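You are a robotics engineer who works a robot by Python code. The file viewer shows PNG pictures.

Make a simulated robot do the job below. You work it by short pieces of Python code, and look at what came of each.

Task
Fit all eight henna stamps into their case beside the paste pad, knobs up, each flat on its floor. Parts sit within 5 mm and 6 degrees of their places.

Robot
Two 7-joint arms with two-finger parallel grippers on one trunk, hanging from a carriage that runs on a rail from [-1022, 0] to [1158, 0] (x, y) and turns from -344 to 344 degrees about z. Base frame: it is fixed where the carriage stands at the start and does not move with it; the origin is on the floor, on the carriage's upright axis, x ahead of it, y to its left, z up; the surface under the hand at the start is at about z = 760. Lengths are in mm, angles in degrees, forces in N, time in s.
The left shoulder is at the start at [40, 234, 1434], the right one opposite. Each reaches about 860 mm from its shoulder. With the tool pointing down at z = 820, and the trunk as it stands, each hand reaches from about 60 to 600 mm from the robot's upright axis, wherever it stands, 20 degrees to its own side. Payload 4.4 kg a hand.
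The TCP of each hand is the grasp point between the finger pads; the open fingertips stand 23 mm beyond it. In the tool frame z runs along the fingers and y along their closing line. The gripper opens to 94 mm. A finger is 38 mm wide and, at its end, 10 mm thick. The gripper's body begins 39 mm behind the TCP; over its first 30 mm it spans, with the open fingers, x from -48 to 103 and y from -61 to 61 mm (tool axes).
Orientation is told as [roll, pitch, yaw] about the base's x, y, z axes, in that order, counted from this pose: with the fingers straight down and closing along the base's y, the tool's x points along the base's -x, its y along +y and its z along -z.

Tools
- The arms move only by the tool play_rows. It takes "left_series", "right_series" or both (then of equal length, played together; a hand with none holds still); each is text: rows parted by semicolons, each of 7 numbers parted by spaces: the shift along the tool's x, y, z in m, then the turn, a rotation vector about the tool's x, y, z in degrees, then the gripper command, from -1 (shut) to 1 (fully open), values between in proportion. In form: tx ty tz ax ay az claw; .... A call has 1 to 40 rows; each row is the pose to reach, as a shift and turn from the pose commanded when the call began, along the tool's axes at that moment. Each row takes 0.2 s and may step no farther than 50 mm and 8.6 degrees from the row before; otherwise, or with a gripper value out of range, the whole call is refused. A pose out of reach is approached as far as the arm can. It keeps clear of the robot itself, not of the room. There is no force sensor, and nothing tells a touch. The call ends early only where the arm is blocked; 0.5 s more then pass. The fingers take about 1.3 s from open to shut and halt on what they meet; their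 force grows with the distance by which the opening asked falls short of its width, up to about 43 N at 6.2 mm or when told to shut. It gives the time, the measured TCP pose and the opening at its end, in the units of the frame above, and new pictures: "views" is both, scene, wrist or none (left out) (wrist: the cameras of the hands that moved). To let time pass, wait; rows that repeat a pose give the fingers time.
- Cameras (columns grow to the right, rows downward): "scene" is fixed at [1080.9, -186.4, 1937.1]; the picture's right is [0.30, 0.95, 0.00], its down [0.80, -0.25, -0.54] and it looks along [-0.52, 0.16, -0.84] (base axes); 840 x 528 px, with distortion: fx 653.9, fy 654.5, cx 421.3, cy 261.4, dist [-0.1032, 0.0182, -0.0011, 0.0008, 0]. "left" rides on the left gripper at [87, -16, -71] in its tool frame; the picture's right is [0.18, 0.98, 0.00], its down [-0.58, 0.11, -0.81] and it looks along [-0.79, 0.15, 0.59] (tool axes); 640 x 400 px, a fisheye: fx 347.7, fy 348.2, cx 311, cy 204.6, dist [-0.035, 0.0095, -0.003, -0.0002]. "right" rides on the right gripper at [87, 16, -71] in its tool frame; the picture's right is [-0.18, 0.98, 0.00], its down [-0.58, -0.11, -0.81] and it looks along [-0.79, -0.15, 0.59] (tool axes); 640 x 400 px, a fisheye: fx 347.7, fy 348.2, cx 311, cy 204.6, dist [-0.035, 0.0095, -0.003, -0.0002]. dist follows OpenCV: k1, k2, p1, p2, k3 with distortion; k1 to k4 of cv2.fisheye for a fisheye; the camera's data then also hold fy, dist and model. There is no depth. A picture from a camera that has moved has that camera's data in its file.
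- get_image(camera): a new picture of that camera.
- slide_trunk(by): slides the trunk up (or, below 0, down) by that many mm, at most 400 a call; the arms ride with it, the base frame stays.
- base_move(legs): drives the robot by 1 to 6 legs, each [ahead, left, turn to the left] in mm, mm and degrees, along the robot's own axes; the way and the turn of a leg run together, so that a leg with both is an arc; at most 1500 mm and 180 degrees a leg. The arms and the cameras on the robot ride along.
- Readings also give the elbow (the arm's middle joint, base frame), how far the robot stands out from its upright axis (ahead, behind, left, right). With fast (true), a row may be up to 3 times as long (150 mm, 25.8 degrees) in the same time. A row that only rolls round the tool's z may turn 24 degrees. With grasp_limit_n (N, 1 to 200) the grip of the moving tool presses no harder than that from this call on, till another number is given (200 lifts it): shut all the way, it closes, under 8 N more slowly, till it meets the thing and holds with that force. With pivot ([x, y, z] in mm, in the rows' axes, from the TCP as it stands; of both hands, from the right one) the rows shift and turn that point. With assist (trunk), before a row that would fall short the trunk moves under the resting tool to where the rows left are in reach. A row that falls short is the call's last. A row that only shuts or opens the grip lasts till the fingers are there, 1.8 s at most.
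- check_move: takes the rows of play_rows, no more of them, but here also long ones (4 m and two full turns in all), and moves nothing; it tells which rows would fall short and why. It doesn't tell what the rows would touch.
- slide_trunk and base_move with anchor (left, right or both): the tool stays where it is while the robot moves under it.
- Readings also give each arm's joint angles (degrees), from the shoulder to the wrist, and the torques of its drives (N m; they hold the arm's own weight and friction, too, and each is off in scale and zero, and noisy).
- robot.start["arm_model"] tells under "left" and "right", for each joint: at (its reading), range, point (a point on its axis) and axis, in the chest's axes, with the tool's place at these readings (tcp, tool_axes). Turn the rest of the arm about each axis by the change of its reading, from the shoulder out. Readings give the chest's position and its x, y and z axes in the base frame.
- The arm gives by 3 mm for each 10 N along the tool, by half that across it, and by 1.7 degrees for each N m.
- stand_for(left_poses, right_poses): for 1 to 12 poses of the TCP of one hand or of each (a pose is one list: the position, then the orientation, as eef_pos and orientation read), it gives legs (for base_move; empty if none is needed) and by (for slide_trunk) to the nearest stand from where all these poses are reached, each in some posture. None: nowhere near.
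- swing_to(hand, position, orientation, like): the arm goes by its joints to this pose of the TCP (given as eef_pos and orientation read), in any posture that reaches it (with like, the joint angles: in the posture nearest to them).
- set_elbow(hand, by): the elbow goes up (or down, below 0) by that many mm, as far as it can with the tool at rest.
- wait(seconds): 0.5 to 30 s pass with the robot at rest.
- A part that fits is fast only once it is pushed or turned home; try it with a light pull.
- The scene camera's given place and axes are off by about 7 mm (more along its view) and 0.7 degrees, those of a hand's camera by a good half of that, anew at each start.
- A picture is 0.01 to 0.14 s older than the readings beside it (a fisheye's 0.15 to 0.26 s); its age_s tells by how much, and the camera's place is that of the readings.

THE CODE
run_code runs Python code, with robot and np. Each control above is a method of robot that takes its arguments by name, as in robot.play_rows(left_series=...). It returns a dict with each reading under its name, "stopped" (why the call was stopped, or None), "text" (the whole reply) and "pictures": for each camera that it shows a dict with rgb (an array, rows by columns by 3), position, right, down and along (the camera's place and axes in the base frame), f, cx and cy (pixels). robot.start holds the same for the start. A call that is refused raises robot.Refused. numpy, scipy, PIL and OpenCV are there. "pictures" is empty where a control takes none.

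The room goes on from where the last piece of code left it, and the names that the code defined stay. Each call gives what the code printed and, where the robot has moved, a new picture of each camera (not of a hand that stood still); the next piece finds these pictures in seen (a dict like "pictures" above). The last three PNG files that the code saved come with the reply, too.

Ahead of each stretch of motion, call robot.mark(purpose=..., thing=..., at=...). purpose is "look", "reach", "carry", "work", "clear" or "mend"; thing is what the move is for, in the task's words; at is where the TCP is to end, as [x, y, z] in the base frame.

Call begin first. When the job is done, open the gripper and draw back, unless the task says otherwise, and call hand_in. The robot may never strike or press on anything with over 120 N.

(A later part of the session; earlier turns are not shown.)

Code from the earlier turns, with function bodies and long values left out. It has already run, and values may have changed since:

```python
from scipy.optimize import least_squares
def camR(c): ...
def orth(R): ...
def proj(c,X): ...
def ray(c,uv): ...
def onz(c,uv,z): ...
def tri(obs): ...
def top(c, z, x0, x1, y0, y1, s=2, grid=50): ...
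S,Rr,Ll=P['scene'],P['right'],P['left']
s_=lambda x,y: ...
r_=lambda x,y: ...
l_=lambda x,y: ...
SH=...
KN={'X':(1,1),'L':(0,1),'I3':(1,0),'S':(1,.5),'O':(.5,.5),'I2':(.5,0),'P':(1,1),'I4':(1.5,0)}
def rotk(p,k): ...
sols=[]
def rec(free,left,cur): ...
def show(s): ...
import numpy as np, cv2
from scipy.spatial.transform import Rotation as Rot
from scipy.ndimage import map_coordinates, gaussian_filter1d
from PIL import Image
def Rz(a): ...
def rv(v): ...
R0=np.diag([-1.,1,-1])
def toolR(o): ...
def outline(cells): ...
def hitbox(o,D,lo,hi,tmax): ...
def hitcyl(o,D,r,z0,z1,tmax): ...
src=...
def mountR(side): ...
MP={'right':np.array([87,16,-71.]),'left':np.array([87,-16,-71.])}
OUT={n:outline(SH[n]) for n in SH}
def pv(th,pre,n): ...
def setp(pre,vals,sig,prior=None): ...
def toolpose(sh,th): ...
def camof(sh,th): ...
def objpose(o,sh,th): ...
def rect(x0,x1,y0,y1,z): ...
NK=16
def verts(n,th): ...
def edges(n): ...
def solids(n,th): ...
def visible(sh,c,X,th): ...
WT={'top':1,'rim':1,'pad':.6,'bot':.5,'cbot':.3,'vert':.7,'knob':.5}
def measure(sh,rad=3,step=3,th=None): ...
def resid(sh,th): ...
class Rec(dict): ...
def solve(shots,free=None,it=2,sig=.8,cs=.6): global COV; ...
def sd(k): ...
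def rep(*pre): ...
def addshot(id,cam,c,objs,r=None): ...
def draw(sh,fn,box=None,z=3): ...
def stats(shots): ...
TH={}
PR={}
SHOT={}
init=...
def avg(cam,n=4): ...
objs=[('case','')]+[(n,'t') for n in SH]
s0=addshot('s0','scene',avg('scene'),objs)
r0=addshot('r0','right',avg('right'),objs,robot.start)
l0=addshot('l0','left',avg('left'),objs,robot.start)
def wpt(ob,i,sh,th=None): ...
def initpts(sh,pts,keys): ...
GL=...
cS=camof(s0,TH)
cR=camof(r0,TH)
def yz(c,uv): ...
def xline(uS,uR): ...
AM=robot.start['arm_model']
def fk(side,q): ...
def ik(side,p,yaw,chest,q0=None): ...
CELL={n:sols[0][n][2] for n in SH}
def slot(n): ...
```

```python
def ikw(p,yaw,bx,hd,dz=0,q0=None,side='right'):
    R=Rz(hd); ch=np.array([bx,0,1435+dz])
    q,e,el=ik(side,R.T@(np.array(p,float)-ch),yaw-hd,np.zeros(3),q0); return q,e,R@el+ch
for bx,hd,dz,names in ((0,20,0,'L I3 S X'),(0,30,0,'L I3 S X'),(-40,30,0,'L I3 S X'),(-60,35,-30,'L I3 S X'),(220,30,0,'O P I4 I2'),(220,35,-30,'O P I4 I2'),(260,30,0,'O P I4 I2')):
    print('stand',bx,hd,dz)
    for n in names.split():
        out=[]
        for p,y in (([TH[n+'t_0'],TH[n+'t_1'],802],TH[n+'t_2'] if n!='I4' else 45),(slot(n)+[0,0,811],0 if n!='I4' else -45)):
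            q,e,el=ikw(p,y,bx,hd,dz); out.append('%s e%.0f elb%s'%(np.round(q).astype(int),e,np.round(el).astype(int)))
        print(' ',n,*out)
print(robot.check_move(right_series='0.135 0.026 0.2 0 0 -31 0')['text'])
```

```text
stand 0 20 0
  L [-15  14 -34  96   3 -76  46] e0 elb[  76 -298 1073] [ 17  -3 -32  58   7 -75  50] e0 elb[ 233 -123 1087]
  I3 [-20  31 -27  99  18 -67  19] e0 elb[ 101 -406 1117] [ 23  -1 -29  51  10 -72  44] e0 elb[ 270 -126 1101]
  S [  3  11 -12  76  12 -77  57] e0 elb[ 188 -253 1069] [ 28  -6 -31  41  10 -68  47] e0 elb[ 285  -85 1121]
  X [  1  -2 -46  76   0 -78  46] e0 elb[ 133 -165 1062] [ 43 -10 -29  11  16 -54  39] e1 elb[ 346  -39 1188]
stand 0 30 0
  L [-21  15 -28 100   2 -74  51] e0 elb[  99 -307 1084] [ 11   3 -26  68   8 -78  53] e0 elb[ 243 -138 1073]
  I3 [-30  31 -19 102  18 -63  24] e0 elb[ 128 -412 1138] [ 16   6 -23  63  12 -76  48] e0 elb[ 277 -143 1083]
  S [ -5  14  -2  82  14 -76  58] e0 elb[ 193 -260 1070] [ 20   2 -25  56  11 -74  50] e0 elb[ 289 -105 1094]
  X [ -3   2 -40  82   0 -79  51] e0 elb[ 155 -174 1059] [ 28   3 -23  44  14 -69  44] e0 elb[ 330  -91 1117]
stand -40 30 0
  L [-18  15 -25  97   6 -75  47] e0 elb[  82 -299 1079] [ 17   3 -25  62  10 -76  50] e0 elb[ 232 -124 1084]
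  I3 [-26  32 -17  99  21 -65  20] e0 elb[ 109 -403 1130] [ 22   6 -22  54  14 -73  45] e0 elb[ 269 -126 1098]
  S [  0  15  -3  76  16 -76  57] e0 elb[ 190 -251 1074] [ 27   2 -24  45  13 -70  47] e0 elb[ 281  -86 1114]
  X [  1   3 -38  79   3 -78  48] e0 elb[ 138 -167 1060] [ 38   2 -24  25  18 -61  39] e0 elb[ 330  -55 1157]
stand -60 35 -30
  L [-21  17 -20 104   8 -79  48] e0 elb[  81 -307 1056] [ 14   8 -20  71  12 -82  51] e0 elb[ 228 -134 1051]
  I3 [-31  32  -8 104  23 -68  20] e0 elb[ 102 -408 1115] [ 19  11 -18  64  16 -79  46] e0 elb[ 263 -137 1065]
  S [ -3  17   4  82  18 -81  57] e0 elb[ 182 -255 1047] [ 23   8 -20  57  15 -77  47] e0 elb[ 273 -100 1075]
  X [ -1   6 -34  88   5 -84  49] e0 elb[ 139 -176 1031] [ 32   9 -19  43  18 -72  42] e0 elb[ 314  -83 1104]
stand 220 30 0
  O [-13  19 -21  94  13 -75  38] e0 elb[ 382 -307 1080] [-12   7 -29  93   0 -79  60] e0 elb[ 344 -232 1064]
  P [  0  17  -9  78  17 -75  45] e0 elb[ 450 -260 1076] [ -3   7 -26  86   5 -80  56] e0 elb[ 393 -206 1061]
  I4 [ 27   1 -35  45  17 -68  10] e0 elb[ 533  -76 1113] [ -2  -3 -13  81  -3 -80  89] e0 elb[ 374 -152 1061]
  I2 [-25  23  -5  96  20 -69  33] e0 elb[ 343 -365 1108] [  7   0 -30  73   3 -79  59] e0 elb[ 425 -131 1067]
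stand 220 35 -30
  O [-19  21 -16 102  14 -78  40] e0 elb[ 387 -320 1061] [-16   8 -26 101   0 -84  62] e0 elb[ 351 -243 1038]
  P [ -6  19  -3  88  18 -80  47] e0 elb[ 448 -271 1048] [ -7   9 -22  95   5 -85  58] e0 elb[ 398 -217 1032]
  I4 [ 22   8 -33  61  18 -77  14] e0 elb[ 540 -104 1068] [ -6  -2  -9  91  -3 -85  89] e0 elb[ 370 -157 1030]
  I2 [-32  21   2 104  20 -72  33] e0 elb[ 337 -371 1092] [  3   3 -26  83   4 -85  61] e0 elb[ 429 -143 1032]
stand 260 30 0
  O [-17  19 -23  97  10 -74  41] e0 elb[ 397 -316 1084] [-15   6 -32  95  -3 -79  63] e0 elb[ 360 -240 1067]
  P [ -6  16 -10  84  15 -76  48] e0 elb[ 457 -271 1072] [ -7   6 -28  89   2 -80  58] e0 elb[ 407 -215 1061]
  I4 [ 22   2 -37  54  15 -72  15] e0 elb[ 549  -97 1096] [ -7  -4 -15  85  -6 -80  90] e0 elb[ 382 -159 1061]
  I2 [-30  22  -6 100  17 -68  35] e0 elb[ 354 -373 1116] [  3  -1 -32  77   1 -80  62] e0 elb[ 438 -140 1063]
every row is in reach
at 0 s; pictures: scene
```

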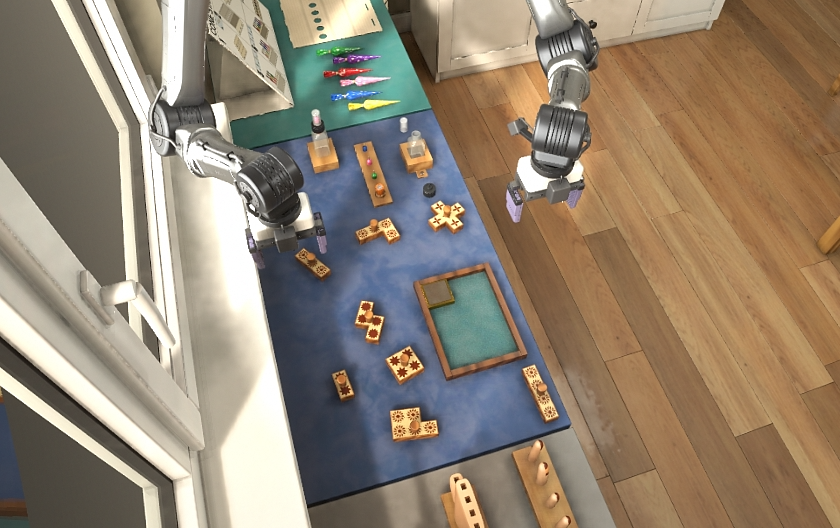

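```python
robot.mark(purpose='reach',thing='L-shaped henna stamp',at=[249,-43,802])
r=robot.base_move(legs=[[0,0,30]]); print(r['text']); last=r
r1=addshot('r1','right',avg('right'),objs,r)
print(r1['pc']-r1['pe'],Rot.from_matrix(r1['Rc']@r1['Re'].T).as_rotvec(degrees=True))
for rad in (5,3,2):
    measure(r1,rad); solve([r1],free=lambda k:k[:-1]=='r1_')
rep('r1_')
for rad in (2,2):
    for sh in SHOT.values(): measure(sh,rad)
    solve(list(SHOT.values()))
rep(*GL,'r0_','r1_',*[n+'t_' for n in SH]); stats(SHOT.values())
draw(r1,'a.png',None,2)
```

```text
time_s: 1.7
left_eef_pos: [298.5, 422.1, 1056.9]
left_orientation: [-0.1, 0.0, 30.2]
left_grip_width: 94.3
left_joint angles: [22.3, 23.3, -27.1, 104.1, 32.6, -111.8, 32.8]
left_joint torques: [16.3, 4.47, 4.17, 7.23, -0.2, 0.15, 0.17]
left_elbow: [-12.7, 419.5, 1121.3]
right_eef_pos: [482.5, 29.0, 1049.1]
right_orientation: [-0.2, 0.2, 30.2]
right_grip_width: 94.1
right_joint angles: [14.5, 20.5, -21.2, 110.8, 26.7, -115.2, 29.2]
right_joint torques: [13.11, 3.01, 3.34, 6.14, 0.16, -0.06, 0.19]
right_elbow: [312.1, -227.5, 1094.6]
trunk travel left (down, up): [-651.0, 119.0]
robot x, y, heading: [3.3, -1.4, 30.2]
stands out: [523.0, 94.0, 448.0, 428.0]
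chest position: [-0.4, 1.5, 1434.9]
chest axes: [[0.8648, 0.5021, 0.0], [-0.5021, 0.8648, 0.0006], [0.0003, -0.0005, 1.0]]
[ 0.04881282 -1.80201995 -1.14727686] [ 0.17603384 -0.07468819 -0.01101862]
r1_ 0.13(0.40) 1.02(0.38) 0.84(0.37) 0.25(0.06) 0.00(0.07) -0.20(0.06)
pitch 28.03(0.18)
gap 1.04(0.17)
h 17.33(0.44)
zt 757.37(2.18)
kr 8.64(0.24)
kz 23.65(0.44)
ix 98.99(0.43)
iy 70.78(0.29)
wt 11.67(0.17)
rz 21.04(0.49)
fz 9.17(0.69)
padx -42.48(1.16)
pady -13.82(1.07)
pz 19.60(2.65)
bscene -0.12(0.06)
bright 0.03(0.07)
bleft 0.06(0.07)
case_ 517.80(1.83) 79.36(1.66) 0.10(0.18)
scene_ 0.05(4.19) -1.56(3.91) -6.24(4.52) -0.13(0.18) 0.08(0.19) 0.22(0.17)
right_ 0.62(1.57) 0.44(1.55) 0.46(1.71) -0.01(0.11) -0.36(0.12) 0.05(0.18)
left_ -2.66(1.68) -1.17(1.76) -1.12(1.76) 0.13(0.15) -0.23(0.17) -0.34(0.19)
r0_ -0.23(0.56) -0.16(0.57) -0.37(0.54) -0.08(0.08) -0.02(0.09) 0.11(0.08)
r1_ 0.08(0.56) 0.26(0.56) 0.34(0.54) 0.07(0.09) 0.02(0.09) -0.12(0.08)
Xt_ 261.42(1.87) 118.47(1.72) 19.82(0.87)
Lt_ 251.23(1.82) -44.16(1.70) 10.10(1.02)
I3t_ 296.85(1.96) -192.38(1.82) 31.12(1.22)
St_ 464.61(1.72) -110.88(1.66) -27.68(0.68)
Ot_ 575.38(1.88) -70.07(1.73) 14.43(0.52)
I2t_ 582.24(1.99) -194.22(1.87) 5.03(0.83)
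Pt_ 706.61(2.26) -89.73(1.96) -9.64(0.45)
I4t_ 706.98(2.31) 156.21(2.05) 1.94(0.33)
s0 713 med 0.15 out 0.02 | r0 528 med 0.15 out 0.02 | l0 459 med 0.13 out 0.01 | r1 437 med 0.36 out 0.18 |
at 2 s; pictures: scene, right, left, a.png
```

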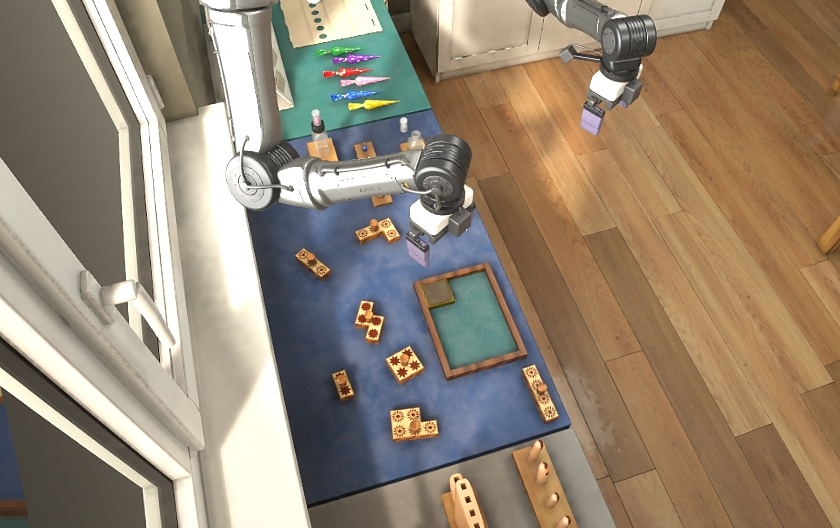

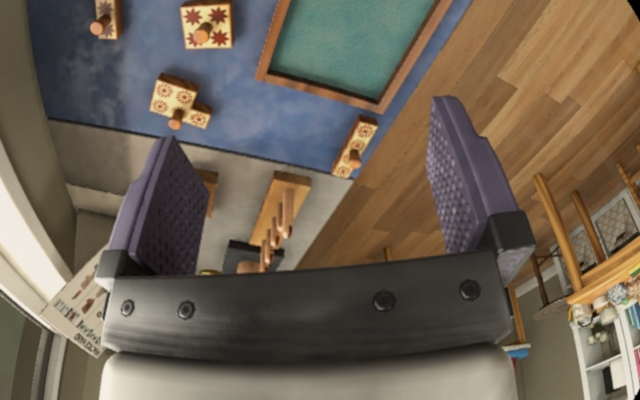

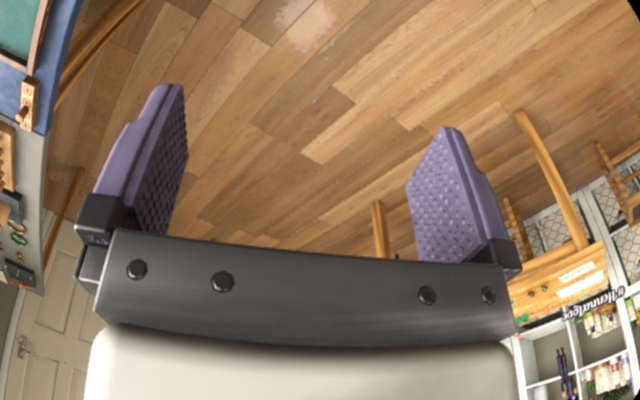

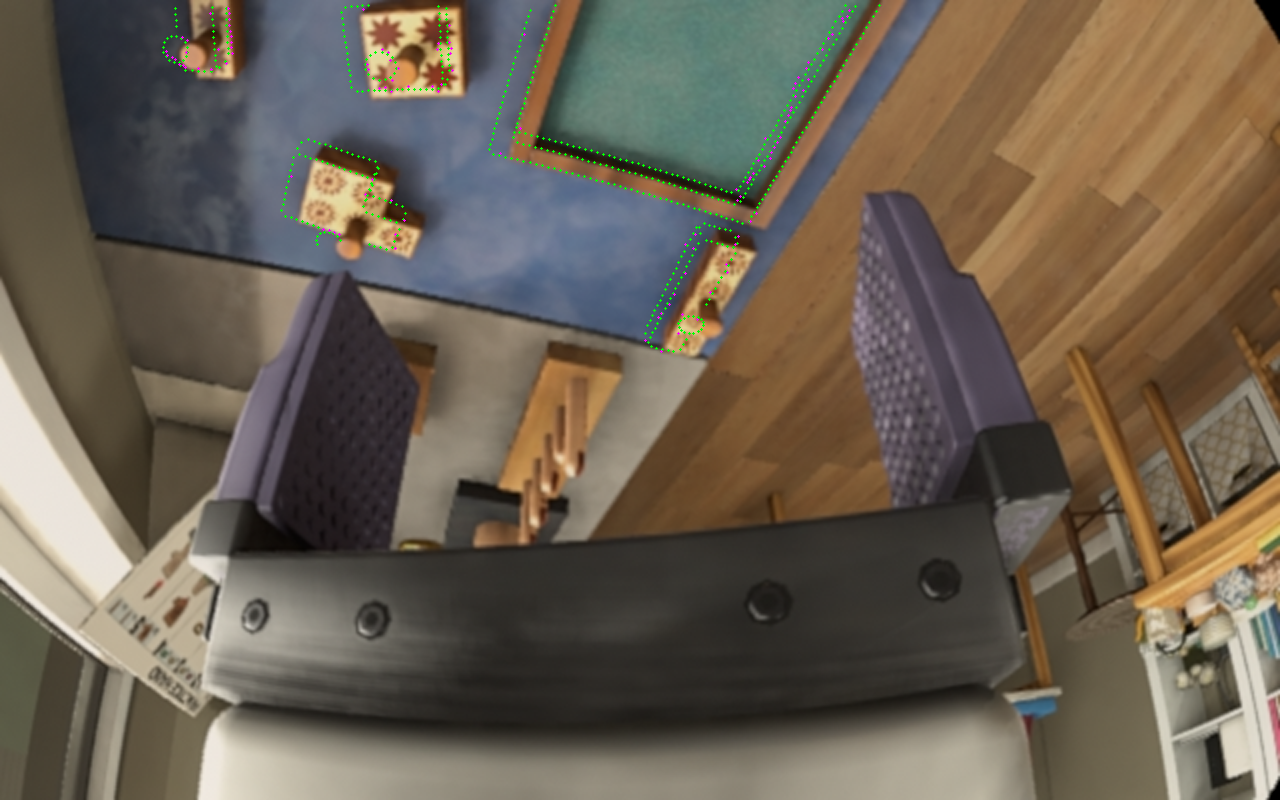

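```python
old=r1['im'].copy()
print([ (round(robot.get_image(camera='right')['pictures']['right']['age_s'],2)) for i in range(3)])
r=robot.wait(seconds=0.5); print(r['text']); last=r
r1=addshot('r1','right',avg('right'),objs,r)
g=lambda a:a[0:130,60:420].mean(2).astype(np.float32)
print(cv2.phaseCorrelate(g(old),g(r1['im'])))
print(r1['pc'],r1['pe'])
measure(r1,3); draw(r1,'a.png',(0,0,500,200),2)
```

```text
[0.19, 0.19, 0.19]
time_s: 2.2
left_eef_pos: [298.7, 421.7, 1056.7]
left_orientation: [0.0, 0.0, 30.2]
left_grip_width: 94.3
left_joint angles: [22.3, 23.3, -27.2, 104.0, 32.6, -111.8, 32.8]
left_joint torques: [15.64, 4.78, 4.27, 7.24, -0.14, 0.12, 0.11]
left_elbow: [-12.7, 419.5, 1121.3]
right_eef_pos: [482.8, 28.7, 1049.2]
right_orientation: [-0.1, 0.1, 30.3]
right_grip_width: 94.1
right_joint angles: [14.5, 20.5, -21.2, 110.8, 26.7, -115.1, 29.1]
right_joint torques: [13.18, 3.05, 3.04, 6.03, 0.13, -0.18, 0.12]
right_elbow: [312.1, -227.5, 1094.6]
trunk travel left (down, up): [-651.0, 119.0]
robot x, y, heading: [3.3, -1.3, 30.3]
stands out: [523.0, 94.0, 447.0, 429.0]
chest position: [-0.2, 1.1, 1434.9]
chest axes: [[0.8646, 0.5025, 0.0], [-0.5025, 0.8646, 0.0], [0.0, 0.0, 1.0]]
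((-8.019832598964399, -2.4052299955023244), 0.8232705368230372)
[ 482.86562064   26.82850239 1048.02732101] [ 482.8   28.7 1049.2]
at 2 s; pictures: scene, a.png
```

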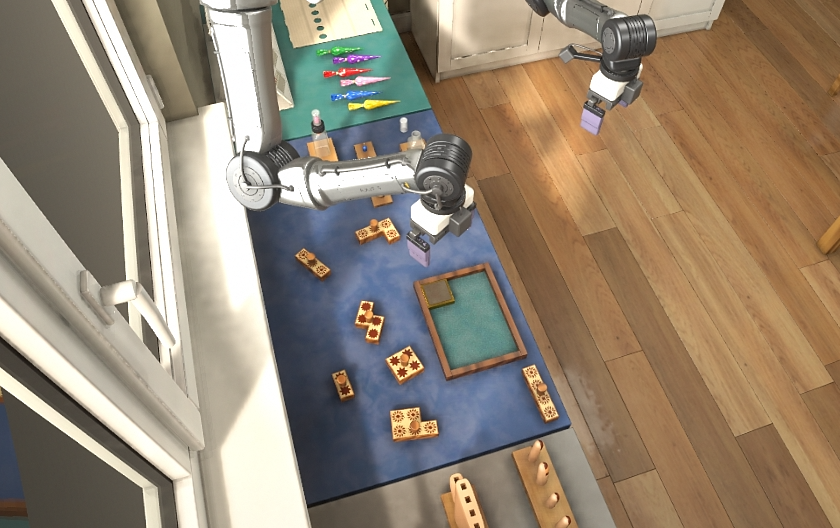

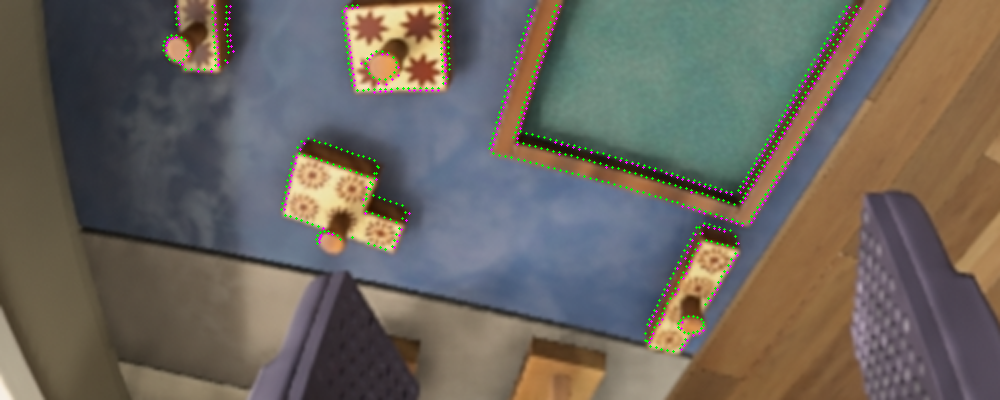

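```python
def refit(shots=None,rads=(2,2),free=None):
    shots=list(shots or SHOT.values())
    for rad in rads:
        for sh in shots: measure(sh,rad)
        solve(shots,free=free)
refit([r1],(3,2),lambda k:k[:-1]=='r1_'); refit()
rep(*GL,'r0_','r1_',*[n+'t_' for n in SH]); stats(SHOT.values())
CMD=dict(p=r1['p'].copy(),R=toolR([0,0,30.25]),w=94.)
def curve(pts,blend):
    pts=[np.array(p,float) for p in pts]; out=[pts[0]]
    for i in range(1,len(pts)-1):
        a,b,c=pts[i-1:i+2]; la=np.linalg.norm(a-b); lc=np.linalg.norm(c-b); bl=blend[i-1] if hasattr(blend,'__len__') else blend
        s=b+(a-b)/la*min(bl,la*(.5 if i>1 else .999)); e=b+(c-b)/lc*min(bl,lc*(.5 if i<len(pts)-2 else .999))
        out+=[(1-t)**2*s+2*t*(1-t)*b+t*t*e for t in np.linspace(0,1,15)]
    out.append(pts[-1]); out=np.array(out)
    return out,np.r_[0,np.cumsum(np.linalg.norm(np.diff(out,axis=0),axis=1))]
def plan(pts,R=None,w=None,v=38,blend=25,rs=(.1,.9),ws=(.1,.8),n=None):
    C,s=curve([CMD['p']]+list(pts),blend); L=s[-1]; R=CMD['R'] if R is None else R; w=CMD['w'] if w is None else w
    dR=Rot.from_matrix(CMD['R'].T@R).as_rotvec(degrees=True)
    sm=lambda u:(lambda x:x*x*(3-2*x))(np.clip(u,0,1))
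    N=n or max(2,int(np.ceil(1.5*L/v)))
    while True:
        t=np.arange(1,N+1)/N; u=sm(t); P_=np.stack([np.interp(u*L,s,C[:,k]) for k in range(3)],1)
        fr=np.clip((u-rs[0])/(rs[1]-rs[0]),0,1); fw=np.clip((u-ws[0])/(ws[1]-ws[0]),0,1)
        if np.max(np.diff(np.r_[0,fr]))*np.linalg.norm(dR)<8.3: break
        N+=1
    return [(P_[i],CMD['R']@rv(dR*fr[i]),CMD['w']+(w-CMD['w'])*fw[i]) for i in range(N)]
def text(rows):
    return '; '.join('%.5f %.5f %.5f %.3f %.3f %.3f %.4f'%(*(CMD['R'].T@(p-CMD['p'])/1000),*Rot.from_matrix(CMD['R'].T@R).as_rotvec(degrees=True),np.clip(w/47-1,-1,1)) for p,R,w in rows)
def brief(r):
    print('t',r['time_s'],'stop',r['stopped'],'pos',r['right_eef_pos'],'ori',r['right_orientation'],'w',r['right_grip_width'],'pos-cmd',np.round(np.array(r['right_eef_pos'])-CMD['p'],1),'\n  q',r['right_joint angles'],'elb',r['right_elbow'],'chest',r['chest position'],'tau',r['right_joint torques'])
def play(rows,**kw):
    global last
    r=robot.play_rows(right_series=text(rows),**kw); CMD['p'],CMD['R'],CMD['w']=rows[-1][0].copy(),rows[-1][1].copy(),rows[-1][2]
    last=r; brief(r)
    if r['stopped']: print(r['text']); raise RuntimeError('stopped')
    return r
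STATE={n:'t' for n in SH}
def cur(): return [('case','')]+[(n,s) for n,s in STATE.items()]
def snap(id,wait=True):
    global last
    if wait: last=robot.wait(seconds=0.5)
    sh=addshot(id,'right',avg('right',3),cur(),last); sh['cmd']=dict(CMD)
    print(id,'cam-cmd',np.round(sh['pc']-CMD['p'],2),'eef-cmd',np.round(sh['pe']-CMD['p'],2),'rot',np.round(Rot.from_matrix(sh['Rc']@CMD['R'].T).as_rotvec(degrees=True),2),np.round(Rot.from_matrix(sh['Re']@CMD['R'].T).as_rotvec(degrees=True),2),'w',sh['w'])
    return sh
tgt=np.array([TH['Lt_0'],TH['Lt_1'],850])
rows=plan([tgt+[0,0,45],tgt],toolR([0,0,TH['Lt_2']]),42,blend=45)
print(len(rows),robot.check_move(right_series=text(rows))['text'])
robot.mark(purpose='reach',thing='L-shaped henna stamp',at=[float(tgt[0]),float(tgt[1]),802])
play(rows)
a=snap('r2'); measure(a,4); draw(a,'a.png',(0,0,640,300),2)
```

```text
pitch 28.08(0.17)
gap 1.07(0.16)
h 17.52(0.44)
zt 756.11(2.18)
kr 8.50(0.20)
kz 23.91(0.38)
ix 99.32(0.42)
iy 71.05(0.29)
wt 11.68(0.17)
rz 21.18(0.49)
fz 9.11(0.64)
padx -42.50(1.17)
pady -14.00(1.07)
pz 19.41(2.67)
bscene -0.09(0.06)
bright 0.09(0.07)
bleft 0.08(0.07)
case_ 517.06(1.82) 81.46(1.64) -0.21(0.18)
scene_ 1.02(4.17) -2.62(3.88) -3.92(4.49) -0.10(0.18) 0.11(0.19) 0.06(0.17)
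right_ 2.71(1.53) 1.33(1.49) 0.50(1.69) 0.02(0.11) -0.35(0.11) 0.07(0.17)
left_ -1.84(1.67) 1.15(1.72) -1.35(1.75) 0.10(0.15) -0.22(0.17) -0.24(0.19)
r0_ 0.04(0.56) 0.09(0.57) -0.16(0.53) -0.04(0.08) -0.01(0.08) 0.03(0.08)
r1_ -0.16(0.56) -0.11(0.56) 0.13(0.52) 0.05(0.08) -0.01(0.09) -0.04(0.08)
Xt_ 259.90(1.85) 121.39(1.69) 19.67(0.87)
Lt_ 249.29(1.79) -41.78(1.67) 9.95(1.02)
I3t_ 294.75(1.93) -190.64(1.79) 30.96(1.22)
St_ 463.27(1.69) -109.39(1.64) -27.94(0.69)
Ot_ 574.53(1.87) -68.77(1.70) 14.36(0.42)
I2t_ 581.26(1.97) -193.37(1.85) 5.03(0.70)
Pt_ 706.16(2.25) -88.75(1.94) -10.09(0.40)
I4t_ 706.93(2.30) 157.96(2.04) 1.81(0.30)
s0 712 med 0.14 out 0.02 | r0 535 med 0.13 out 0.01 | l0 468 med 0.13 out 0.00 | r1 598 med 0.12 out 0.01 | 
13 every row is in reach
t 5.6 stop None pos [247.3, -40.9, 851.5] ori [0.0, -0.3, 9.9] w 41.7 pos-cmd [-2.   0.9  1.5] 
  q [-17.0, 25.2, -39.1, 110.1, 7.5, -80.8, 63.9] elb [155.9, -343.7, 1095.1] chest [-0.2, 1.1, 1435.0] tau [0.58, 2.63, 0.32, 6.92, 0.26, -0.08, 0.12]
r2 cam-cmd [1.37 1.39 0.97] eef-cmd [-2.09  0.88  1.6 ] rot [-0.01 -0.24  0.03] [ 0.05 -0.3  -0.05] w 41.7
at 6 s; pictures: scene, right, a.png
```

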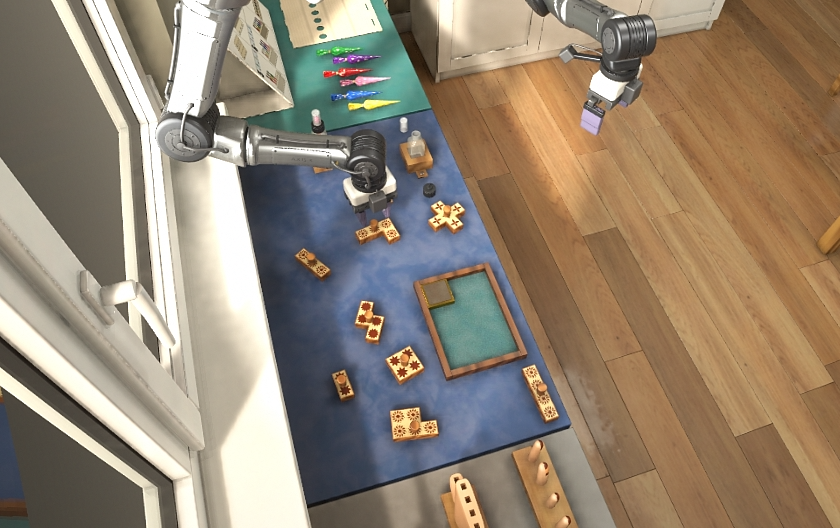

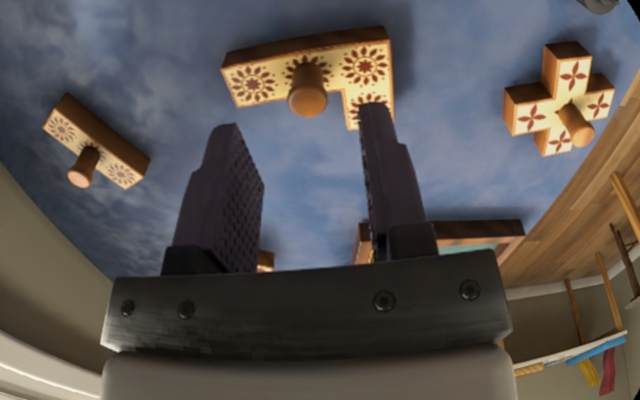

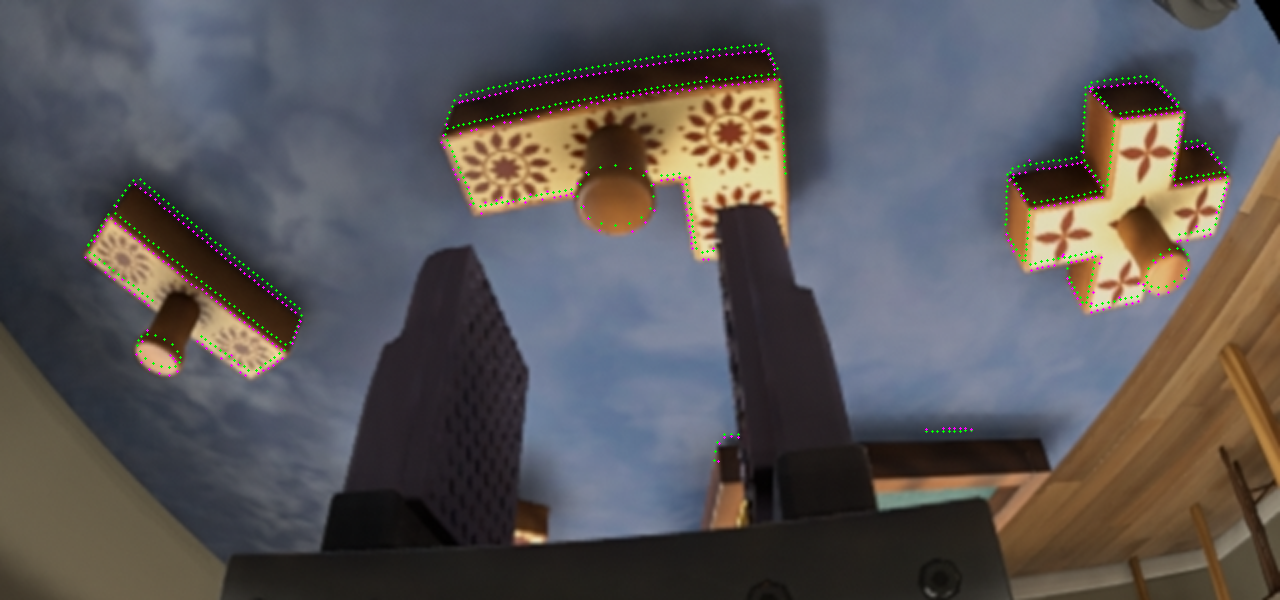

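```python
BODY=np.zeros((400,640),np.uint8); cv2.fillPoly(BODY,[np.array([(110,273),(300,263),(498,245),(520,340),(530,400),(95,400),(97,340)])],1)
exec(src.replace("hid|=hitbox(oo,DD,np.array([-48,-75,-80]),np.array([30,75,-34]),L)","pass").replace("([-21,w-2,0],[21,w+13,25]),([-22,w-2,-40],[22,w+19,6])","([-20,w-2,0],[20,w+12,24]),([-21,w-2,-40],[21,w+17,6])"))
def snap(id,wait=True):
    global last
    if wait: last=robot.wait(seconds=0.5)
    sh=addshot(id,'right',avg('right',3),cur(),last); sh['cmd']=dict(CMD); sh['mask']=BODY
    sh['p']=(sh['pc']+sh['pe']+CMD['p'])/3; setp(id+'_',[0]*6,[.8]*3+[.1]*3)
    print(id,'cam-cmd',np.round(sh['pc']-CMD['p'],2),'eef-cmd',np.round(sh['pe']-CMD['p'],2),'rot',np.round(Rot.from_matrix(sh['Rc']@CMD['R'].T).as_rotvec(degrees=True),2),np.round(Rot.from_matrix(sh['Re']@CMD['R'].T).as_rotvec(degrees=True),2),'w',sh['w'])
    return sh
a['mask']=BODY
for k in ('r0','l0','r1','r2'):
    for i in range(3): PR['%s_%d'%(k,i)]=(0,.9)
refit([a],(5,3),lambda k:k[:-1]=='r2_'); refit(None,(3,2,2))
rep(*GL,'r0_','r1_','r2_',*[n+'t_' for n in SH],'Lk_','Xk_','I3k_'); stats(SHOT.values())
measure(a,2); draw(a,'a.png',(200,10,420,140),6)
Image.fromarray(a['im'][80:200,30:170].astype(np.uint8)).resize((1120,960),Image.BICUBIC).save('b.png')
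Image.fromarray(a['im'][30:170,490:630].astype(np.uint8)).resize((1120,1120),Image.BICUBIC).save('c.png')
```

```text
pitch 27.85(0.11)
gap 0.86(0.07)
h 17.02(0.21)
zt 758.44(1.93)
kr 8.44(0.14)
kz 23.87(0.24)
ix 98.79(0.34)
iy 70.65(0.22)
wt 11.74(0.14)
rz 20.70(0.29)
fz 8.93(0.55)
padx -42.43(1.13)
pady -13.97(1.07)
pz 19.48(2.55)
bscene -0.13(0.05)
bright 0.03(0.05)
bleft 0.03(0.06)
case_ 516.16(1.72) 81.03(1.67) -0.16(0.16)
scene_ -0.52(3.45) -2.67(3.46) -8.89(3.81) -0.03(0.15) 0.20(0.15) 0.12(0.15)
right_ 2.80(1.60) 1.93(1.54) 0.67(1.70) 0.06(0.08) -0.36(0.09) 0.02(0.16)
left_ -1.48(1.71) 0.23(1.73) -1.25(1.77) 0.13(0.15) -0.22(0.16) -0.27(0.18)
r0_ 0.24(0.73) 0.30(0.72) 0.22(0.68) -0.01(0.08) -0.02(0.08) 0.02(0.07)
r1_ -0.12(0.73) -0.50(0.72) 0.44(0.63) 0.05(0.08) -0.02(0.08) -0.05(0.07)
r2_ -0.30(0.73) 0.28(0.69) -0.75(0.69) -0.03(0.08) 0.00(0.09) 0.02(0.08)
Xt_ 259.50(1.63) 120.49(1.61) 19.54(0.22)
Lt_ 249.42(1.65) -41.35(1.58) 10.39(0.21)
I3t_ 295.42(1.80) -189.77(1.74) 31.06(0.34)
St_ 462.80(1.69) -108.98(1.69) -27.83(0.64)
Ot_ 573.55(1.77) -68.42(1.73) 14.40(0.41)
I2t_ 580.35(1.87) -192.45(1.84) 5.00(0.69)
Pt_ 704.59(2.02) -88.22(1.92) -10.06(0.38)
I4t_ 705.07(2.02) 157.32(1.97) 1.84(0.29)
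Lk_ 0.01(0.24) 0.05(0.22)
Xk_ -0.01(0.27) 0.01(0.27)
I3k_ -0.01(0.26) -0.03(0.28)
s0 715 med 0.14 out 0.03 | r0 540 med 0.14 out 0.01 | l0 479 med 0.14 out 0.00 | r1 600 med 0.12 out 0.01 | r2 659 med 0.22 out 0.09 |
at 6 s; pictures: a.png, b.png, c.png
```

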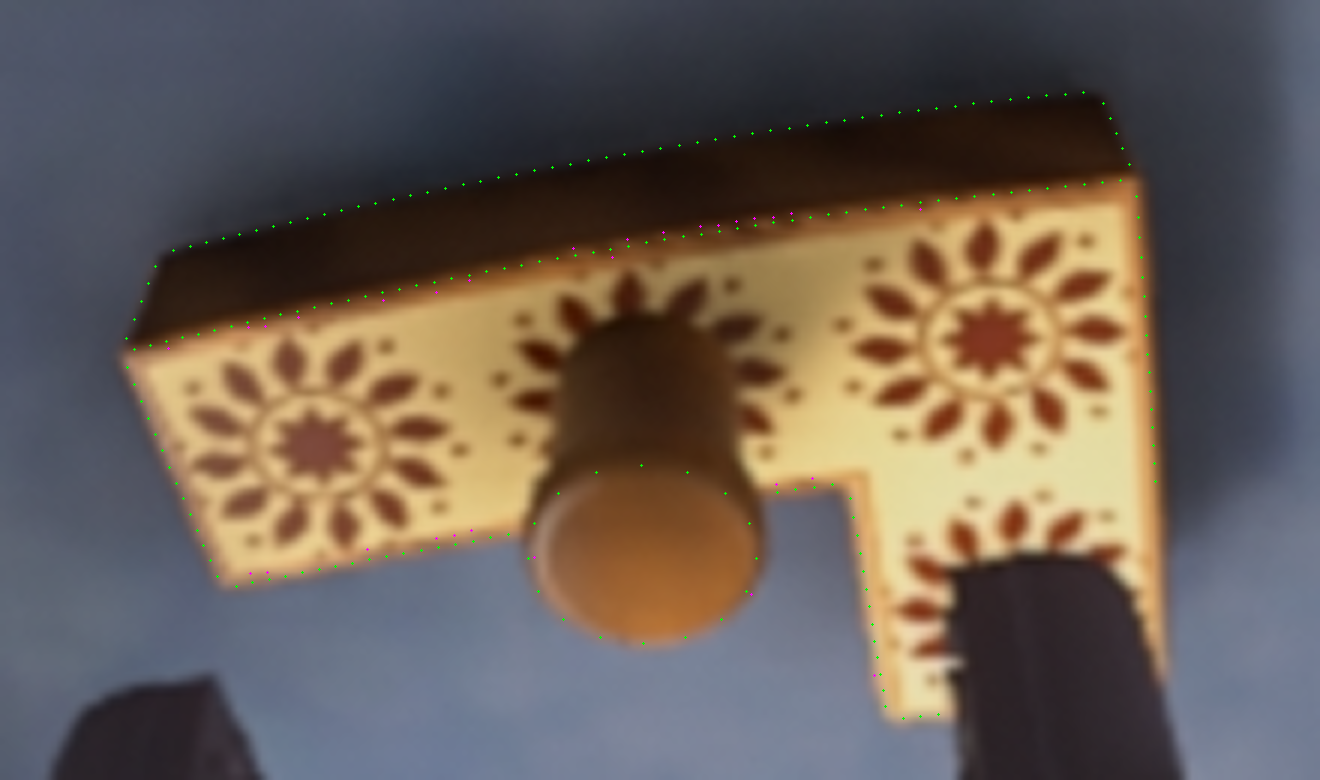

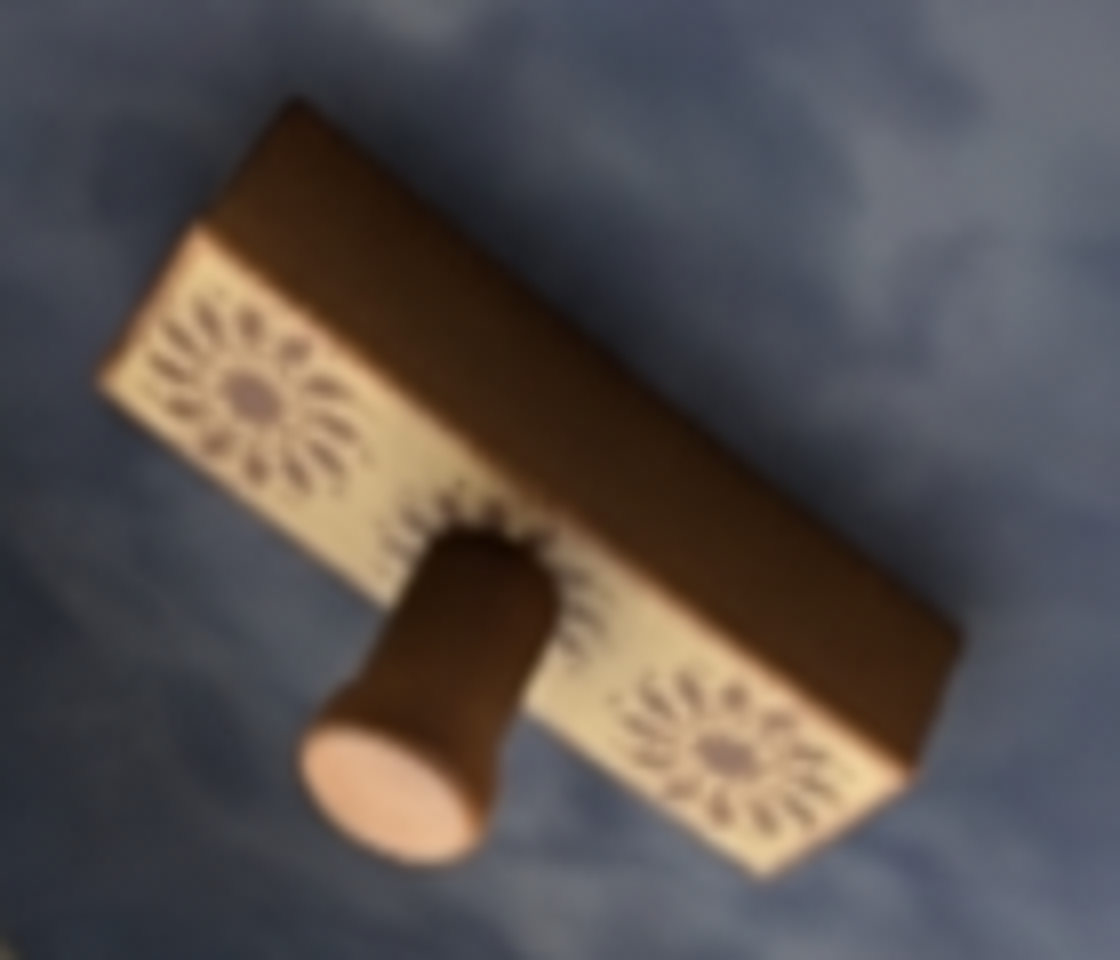

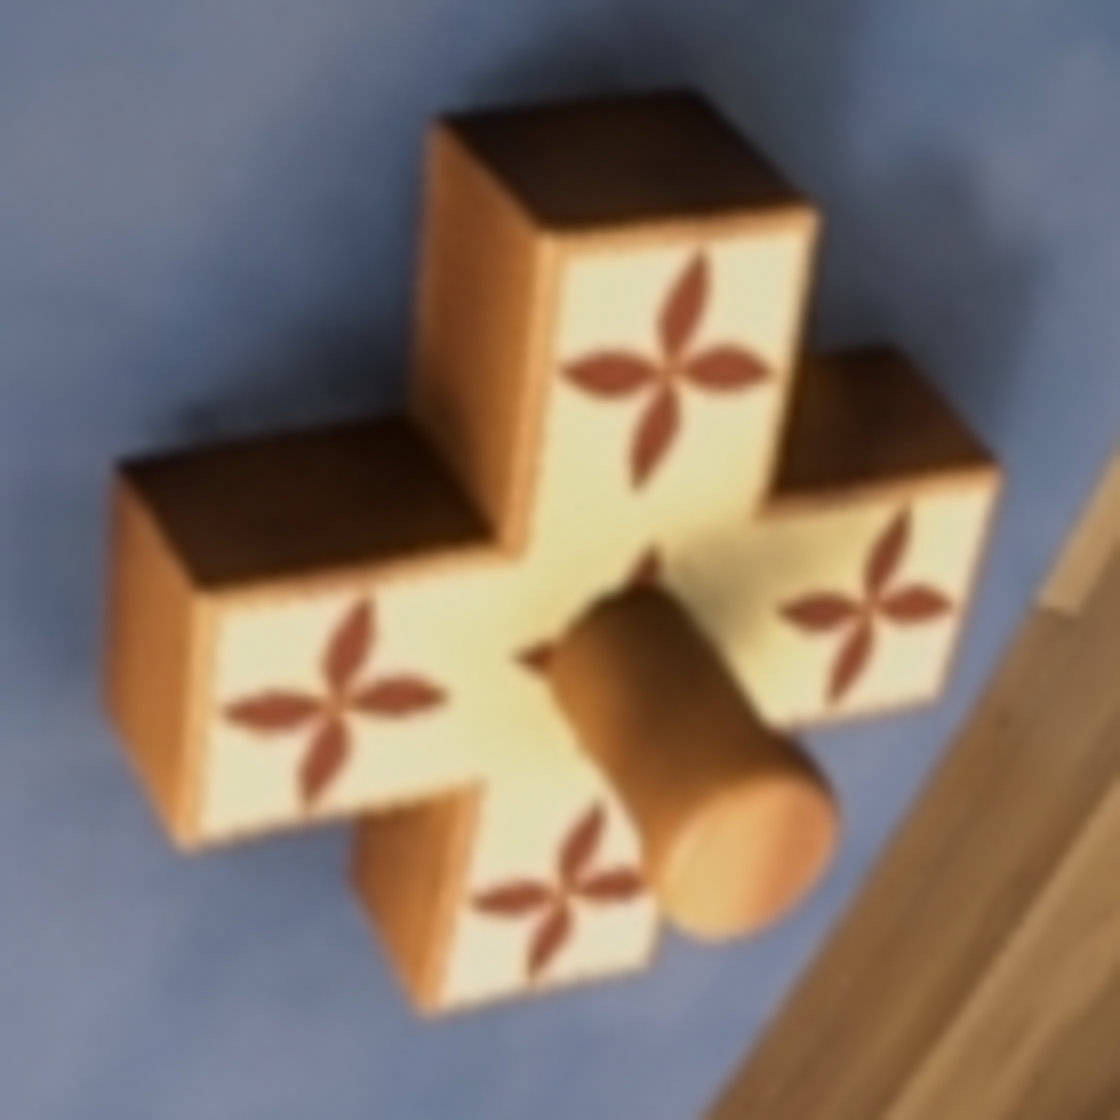

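```python
src2=src.replace("hid|=hitbox(oo,DD,np.array([-48,-75,-80]),np.array([30,75,-34]),L)","pass").replace("([-21,w-2,0],[21,w+13,25]),([-22,w-2,-40],[22,w+19,6])","([-20,w-2,0],[20,w+12,24]),([-21,w-2,-40],[21,w+17,6])")
src2=src2.replace("np.c_[q+N*th['gap']*0,np.full(m,th['h'])]]","np.c_[q-N*th['ins'],np.full(m,th['h'])],np.c_[q-N*th['insm'],np.full(m,th['h'])]]")
src2=src2.replace("    return [(i,(i+1)%m,'top') for i in range(m)]+","    return [(2*m+NK+i,2*m+NK+(i+1)%m,'cream') for i in range(m)]+[(3*m+NK+i,3*m+NK+(i+1)%m,'mix') for i in range(m)]+[(i,(i+1)%m,'top') for i in range(m)]+")
src2=src2.replace("'knob':.5}","'knob':.25,'cream':1,'mix':.6}")
src2=src2.replace("    A,uv,tg,nm,X=A[ok],uv[ok],tg[ok],nm[ok],X[ok]\n","""    out=np.c_[d[ok.size*0:,1],-d[:,0],0*d[:,0]]; sep=((proj(c,X+out*th['ins'])-uv)*nm).sum(1)
    ty=A[:,5]; ok&=np.where(ty==8,np.abs(sep)<1.7,np.where((ty==0)|(ty==7),np.abs(sep)>=1.7,True))
    nm=nm*np.where(sep<0,-1,1)[:,None]
    A,uv,tg,nm,X=A[ok],uv[ok],tg[ok],nm[ok],X[ok]; ty=A[:,5]
""")
src2=src2.replace("    near=np.where(oth,dn,99).min(1)\n","""    tt=(ty==0)|(ty==7)|(ty==8); oth&=~(tt[:,None]&tt[None]&(A[:,0][:,None]==A[:,0][None]))
    near=np.where(oth,dn,99).min(1)
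""")
src2=src2.replace("np.where(A[:,5]==0,.5,","np.where(tt,.5,")
src2=src2.replace("g=np.linalg.norm(gv,axis=-1)\n","""g=np.linalg.norm(gv,axis=-1)
    g[ty==0]=np.maximum(-gv[ty==0][...,0],0); g[ty==7]=np.maximum(-gv[ty==7][...,2],0); g[ty==8]=np.maximum(-gv[ty==8].sum(-1)/1.7,0)
""")
exec(src2)
for k,(v,s) in dict(ins=(1.3,.5),insm=(.4,.5)).items(): TH[k]=v;PR[k]=(v,s)
GL+=['ins','insm']; PR['zt']=(760,3)
refit(None,(3,2,2))
rep(*GL,'Lt_'); stats(SHOT.values())
measure(a,2); draw(a,'a.png',(200,10,420,140),6)
tiles=[]
for sh,(u,v) in ((r1,(170,140)),(r1,(437,100)),(a,(232,126)),(a,(362,108))):
    t=cv2.resize(np.clip(sh['im'][v-15:v+15,u-15:u+15]*2,0,255).astype(np.uint8),None,fx=10,fy=10,interpolation=cv2.INTER_CUBIC); tiles.append(t)
Image.fromarray(np.hstack(tiles)).save('b.png')
```

```text
pitch 27.88(0.11)
gap 0.86(0.07)
h 17.39(0.21)
zt 758.99(1.80)
kr 8.29(0.27)
kz 23.82(0.43)
ix 98.90(0.34)
iy 70.74(0.23)
wt 11.44(0.14)
rz 20.98(0.32)
fz 8.61(0.57)
padx -42.27(1.28)
pady -13.94(1.07)
pz 18.85(3.11)
bscene -0.03(0.07)
bright 0.19(0.05)
bleft 0.13(0.08)
case_ 516.02(1.77) 80.67(1.71) -0.18(0.16)
scene_ -1.18(3.67) -1.68(3.78) -8.28(4.17) -0.09(0.18) 0.19(0.18) 0.09(0.15)
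right_ 2.90(1.64) 1.79(1.58) 0.10(1.62) 0.05(0.09) -0.35(0.10) 0.04(0.16)
left_ -1.71(1.78) 0.23(1.79) -1.86(1.76) 0.16(0.16) -0.19(0.19) -0.22(0.18)
ins 1.79(0.06)
insm 0.37(0.11)
Lt_ 249.38(1.71) -41.46(1.62) 10.23(0.20)
s0 724 med 0.15 out 0.03 | r0 539 med 0.12 out 0.01 | l0 480 med 0.15 out 0.01 | r1 602 med 0.12 out 0.01 | r2 885 med 0.23 out 0.11 |
at 6 s; pictures: a.png, b.png
```

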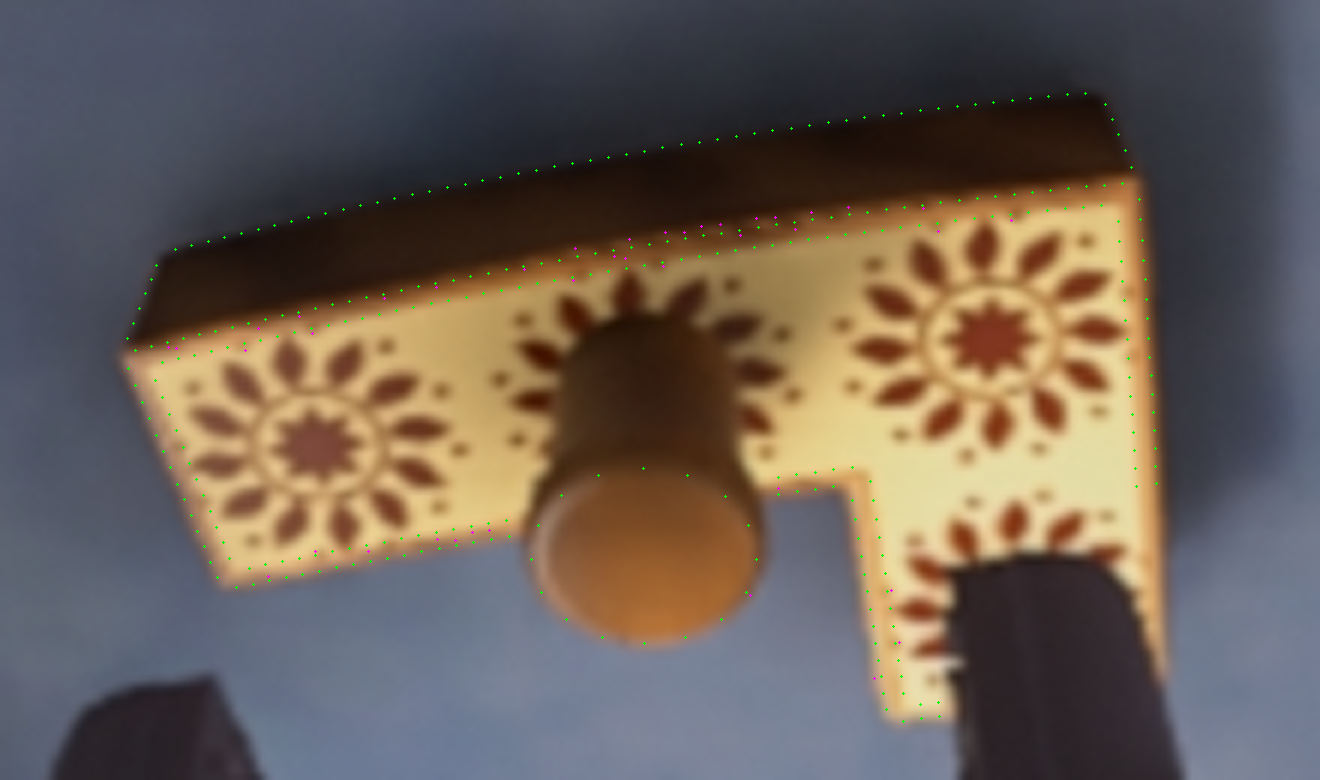

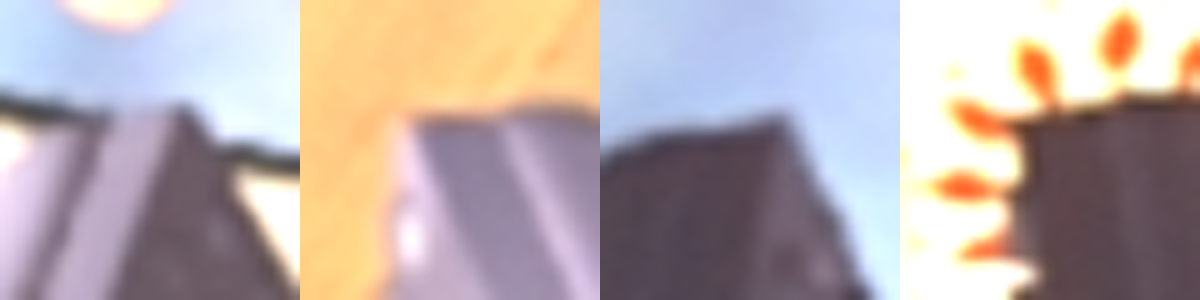

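```python
src2=src2.replace("np.c_[q-N*th['ins'],np.full(m,th['h'])]","np.c_[q-N*th['ins'],np.full(m,th['h']+th['hc'])]"); exec(src2)
TH['hc']=0.;PR['hc']=(0,.5);GL+=['hc']
refit(None,(2,2)); rep('pitch','gap','h','ins','hc','insm','zt','bright','right_','Lt_'); stats(SHOT.values())
def tcam(th=None):
    th=th or TH; c=dict(a['c']); d=pv(th,'right_',6); c['position']=MP['right']+d[:3]; c['right'],c['down'],c['along']=mountR('right')@rv(d[3:]).T; return c
fp=[(-94.1/2,(173.3,134.9)),(94.1/2,(431.5,96.3)),(-41.7/2,(235.3,121.8)),(41.7/2,(357,104.8))]
def f(x): return np.concatenate([proj(tcam(),np.array([x[0],x[1]+y+np.sign(y)*x[3],x[2]]))-uv for y,uv in fp])
o=least_squares(f,[10,0,23,0]); print(o.x,o.fun.round(2))
p,T=toolpose(a,TH); print('knob in tool frame',(wpt(('L','t'),'k',a)-p)@T)
```

```text
pitch 27.91(0.11)
gap 0.87(0.07)
h 17.21(0.21)
ins 1.73(0.06)
hc 0.55(0.10)
insm 0.38(0.11)
zt 759.03(1.80)
bright 0.18(0.05)
right_ 2.86(1.64) 1.78(1.58) 0.07(1.62) 0.05(0.09) -0.33(0.10) 0.04(0.16)
Lt_ 249.26(1.71) -41.48(1.62) 10.25(0.20)
s0 725 med 0.14 out 0.02 | r0 539 med 0.13 out 0.01 | l0 480 med 0.15 out 0.01 | r1 603 med 0.12 out 0.01 | r2 861 med 0.18 out 0.08 | 
[16.59484294 -1.9129765  23.29818964  0.83667698] [ 0.14  0.48  0.03  0.11  0.1   0.62 -0.15 -1.13]
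knob in tool frame [-0.28922808 -1.11320373 50.64954893]
at 6 s; pictures: none, as the robot has not moved
```

```python
PR['right_1']=(3.7,.5); PR['right_2']=(-.2,.8); PR['right_0']=(2.5,1.5)
refit(None,(2,)); rep('zt','right_','Lt_','case_','r2_')
def err(sh):  # actual minus commanded
    p,T=toolpose(sh,TH); return p-sh['cmd']['p']
GZ=805
def closing(rows):
    p,R,w=rows[-1]; return rows+[(p,R,0.)]
tgt=np.array([TH['Lt_0'],TH['Lt_1'],GZ])-err(a)
print(tgt)
play(closing(plan([tgt],toolR([0,0,TH['Lt_2']]),30,v=20)))
def hold(n,id,st='h'):
    # start the in-hand pose from the table pose
    sh=snap(id); p,T=toolpose(sh,TH); q,R=objpose((n,STATE[n]),sh,TH); T=T@R0; d=(q-p)@T; d[1]=0
    yaw=np.degrees(np.arctan2((T.T@R)[1,0],(T.T@R)[0,0]))
    STATE[n]=st+id; setp(n+STATE[n]+'_',[*d,0,0,yaw],[2,1,1,.5,.5,3]); sh['objs']=cur()
    return sh
b=hold('L','r3')
refit([b],(4,3,2),lambda k:k[:-1] in ('r3_','Lhr3_')); rep('r3_','Lhr3_'); stats([b]); draw(b,'a.png',(0,0,640,300),2)
```

```text
zt 759.49(1.23)
right_ 3.28(1.23) 3.66(0.49) -0.15(0.75) 0.06(0.09) -0.34(0.10) 0.05(0.16)
Lt_ 248.49(1.37) -39.88(0.84) 10.23(0.20)
case_ 515.09(1.48) 82.08(1.12) -0.19(0.16)
r2_ -0.32(0.75) 0.09(0.69) -0.38(0.69) -0.03(0.08) 0.02(0.09) 0.03(0.09)
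[249.17758966 -41.09838482 804.09011661]
t 8.0 stop None pos [247.7, -41.2, 807.5] ori [-0.3, 0.1, 10.0] w 15.8 pos-cmd [-1.5 -0.1  3.4] 
  q [-15.8, 22.9, -39.6, 100.7, 6.7, -74.2, 62.8] elb [152.6, -329.4, 1086.3] chest [-0.2, 1.1, 1435.0] tau [1.42, 1.89, 0.4, 6.27, 0.19, -0.07, 0.12]
r3 cam-cmd [-0.47 -0.65  1.9 ] eef-cmd [-1.48 -0.1   3.41] rot [-0.37 -0.12 -0.25] [-0.31  0.05 -0.23] w 15.8
r3_ -0.46(0.10) 0.41(0.20) -0.10(0.08) -0.05(0.04) -0.00(0.05) 0.01(0.05)
Lhr3_ 0.84(0.17) 0.07(0.05) -46.45(0.14) -0.31(0.29) -0.22(0.22) 0.28(0.20)
r3 698 med 0.22 out 0.05 |
at 9 s; pictures: scene, right, a.png
```

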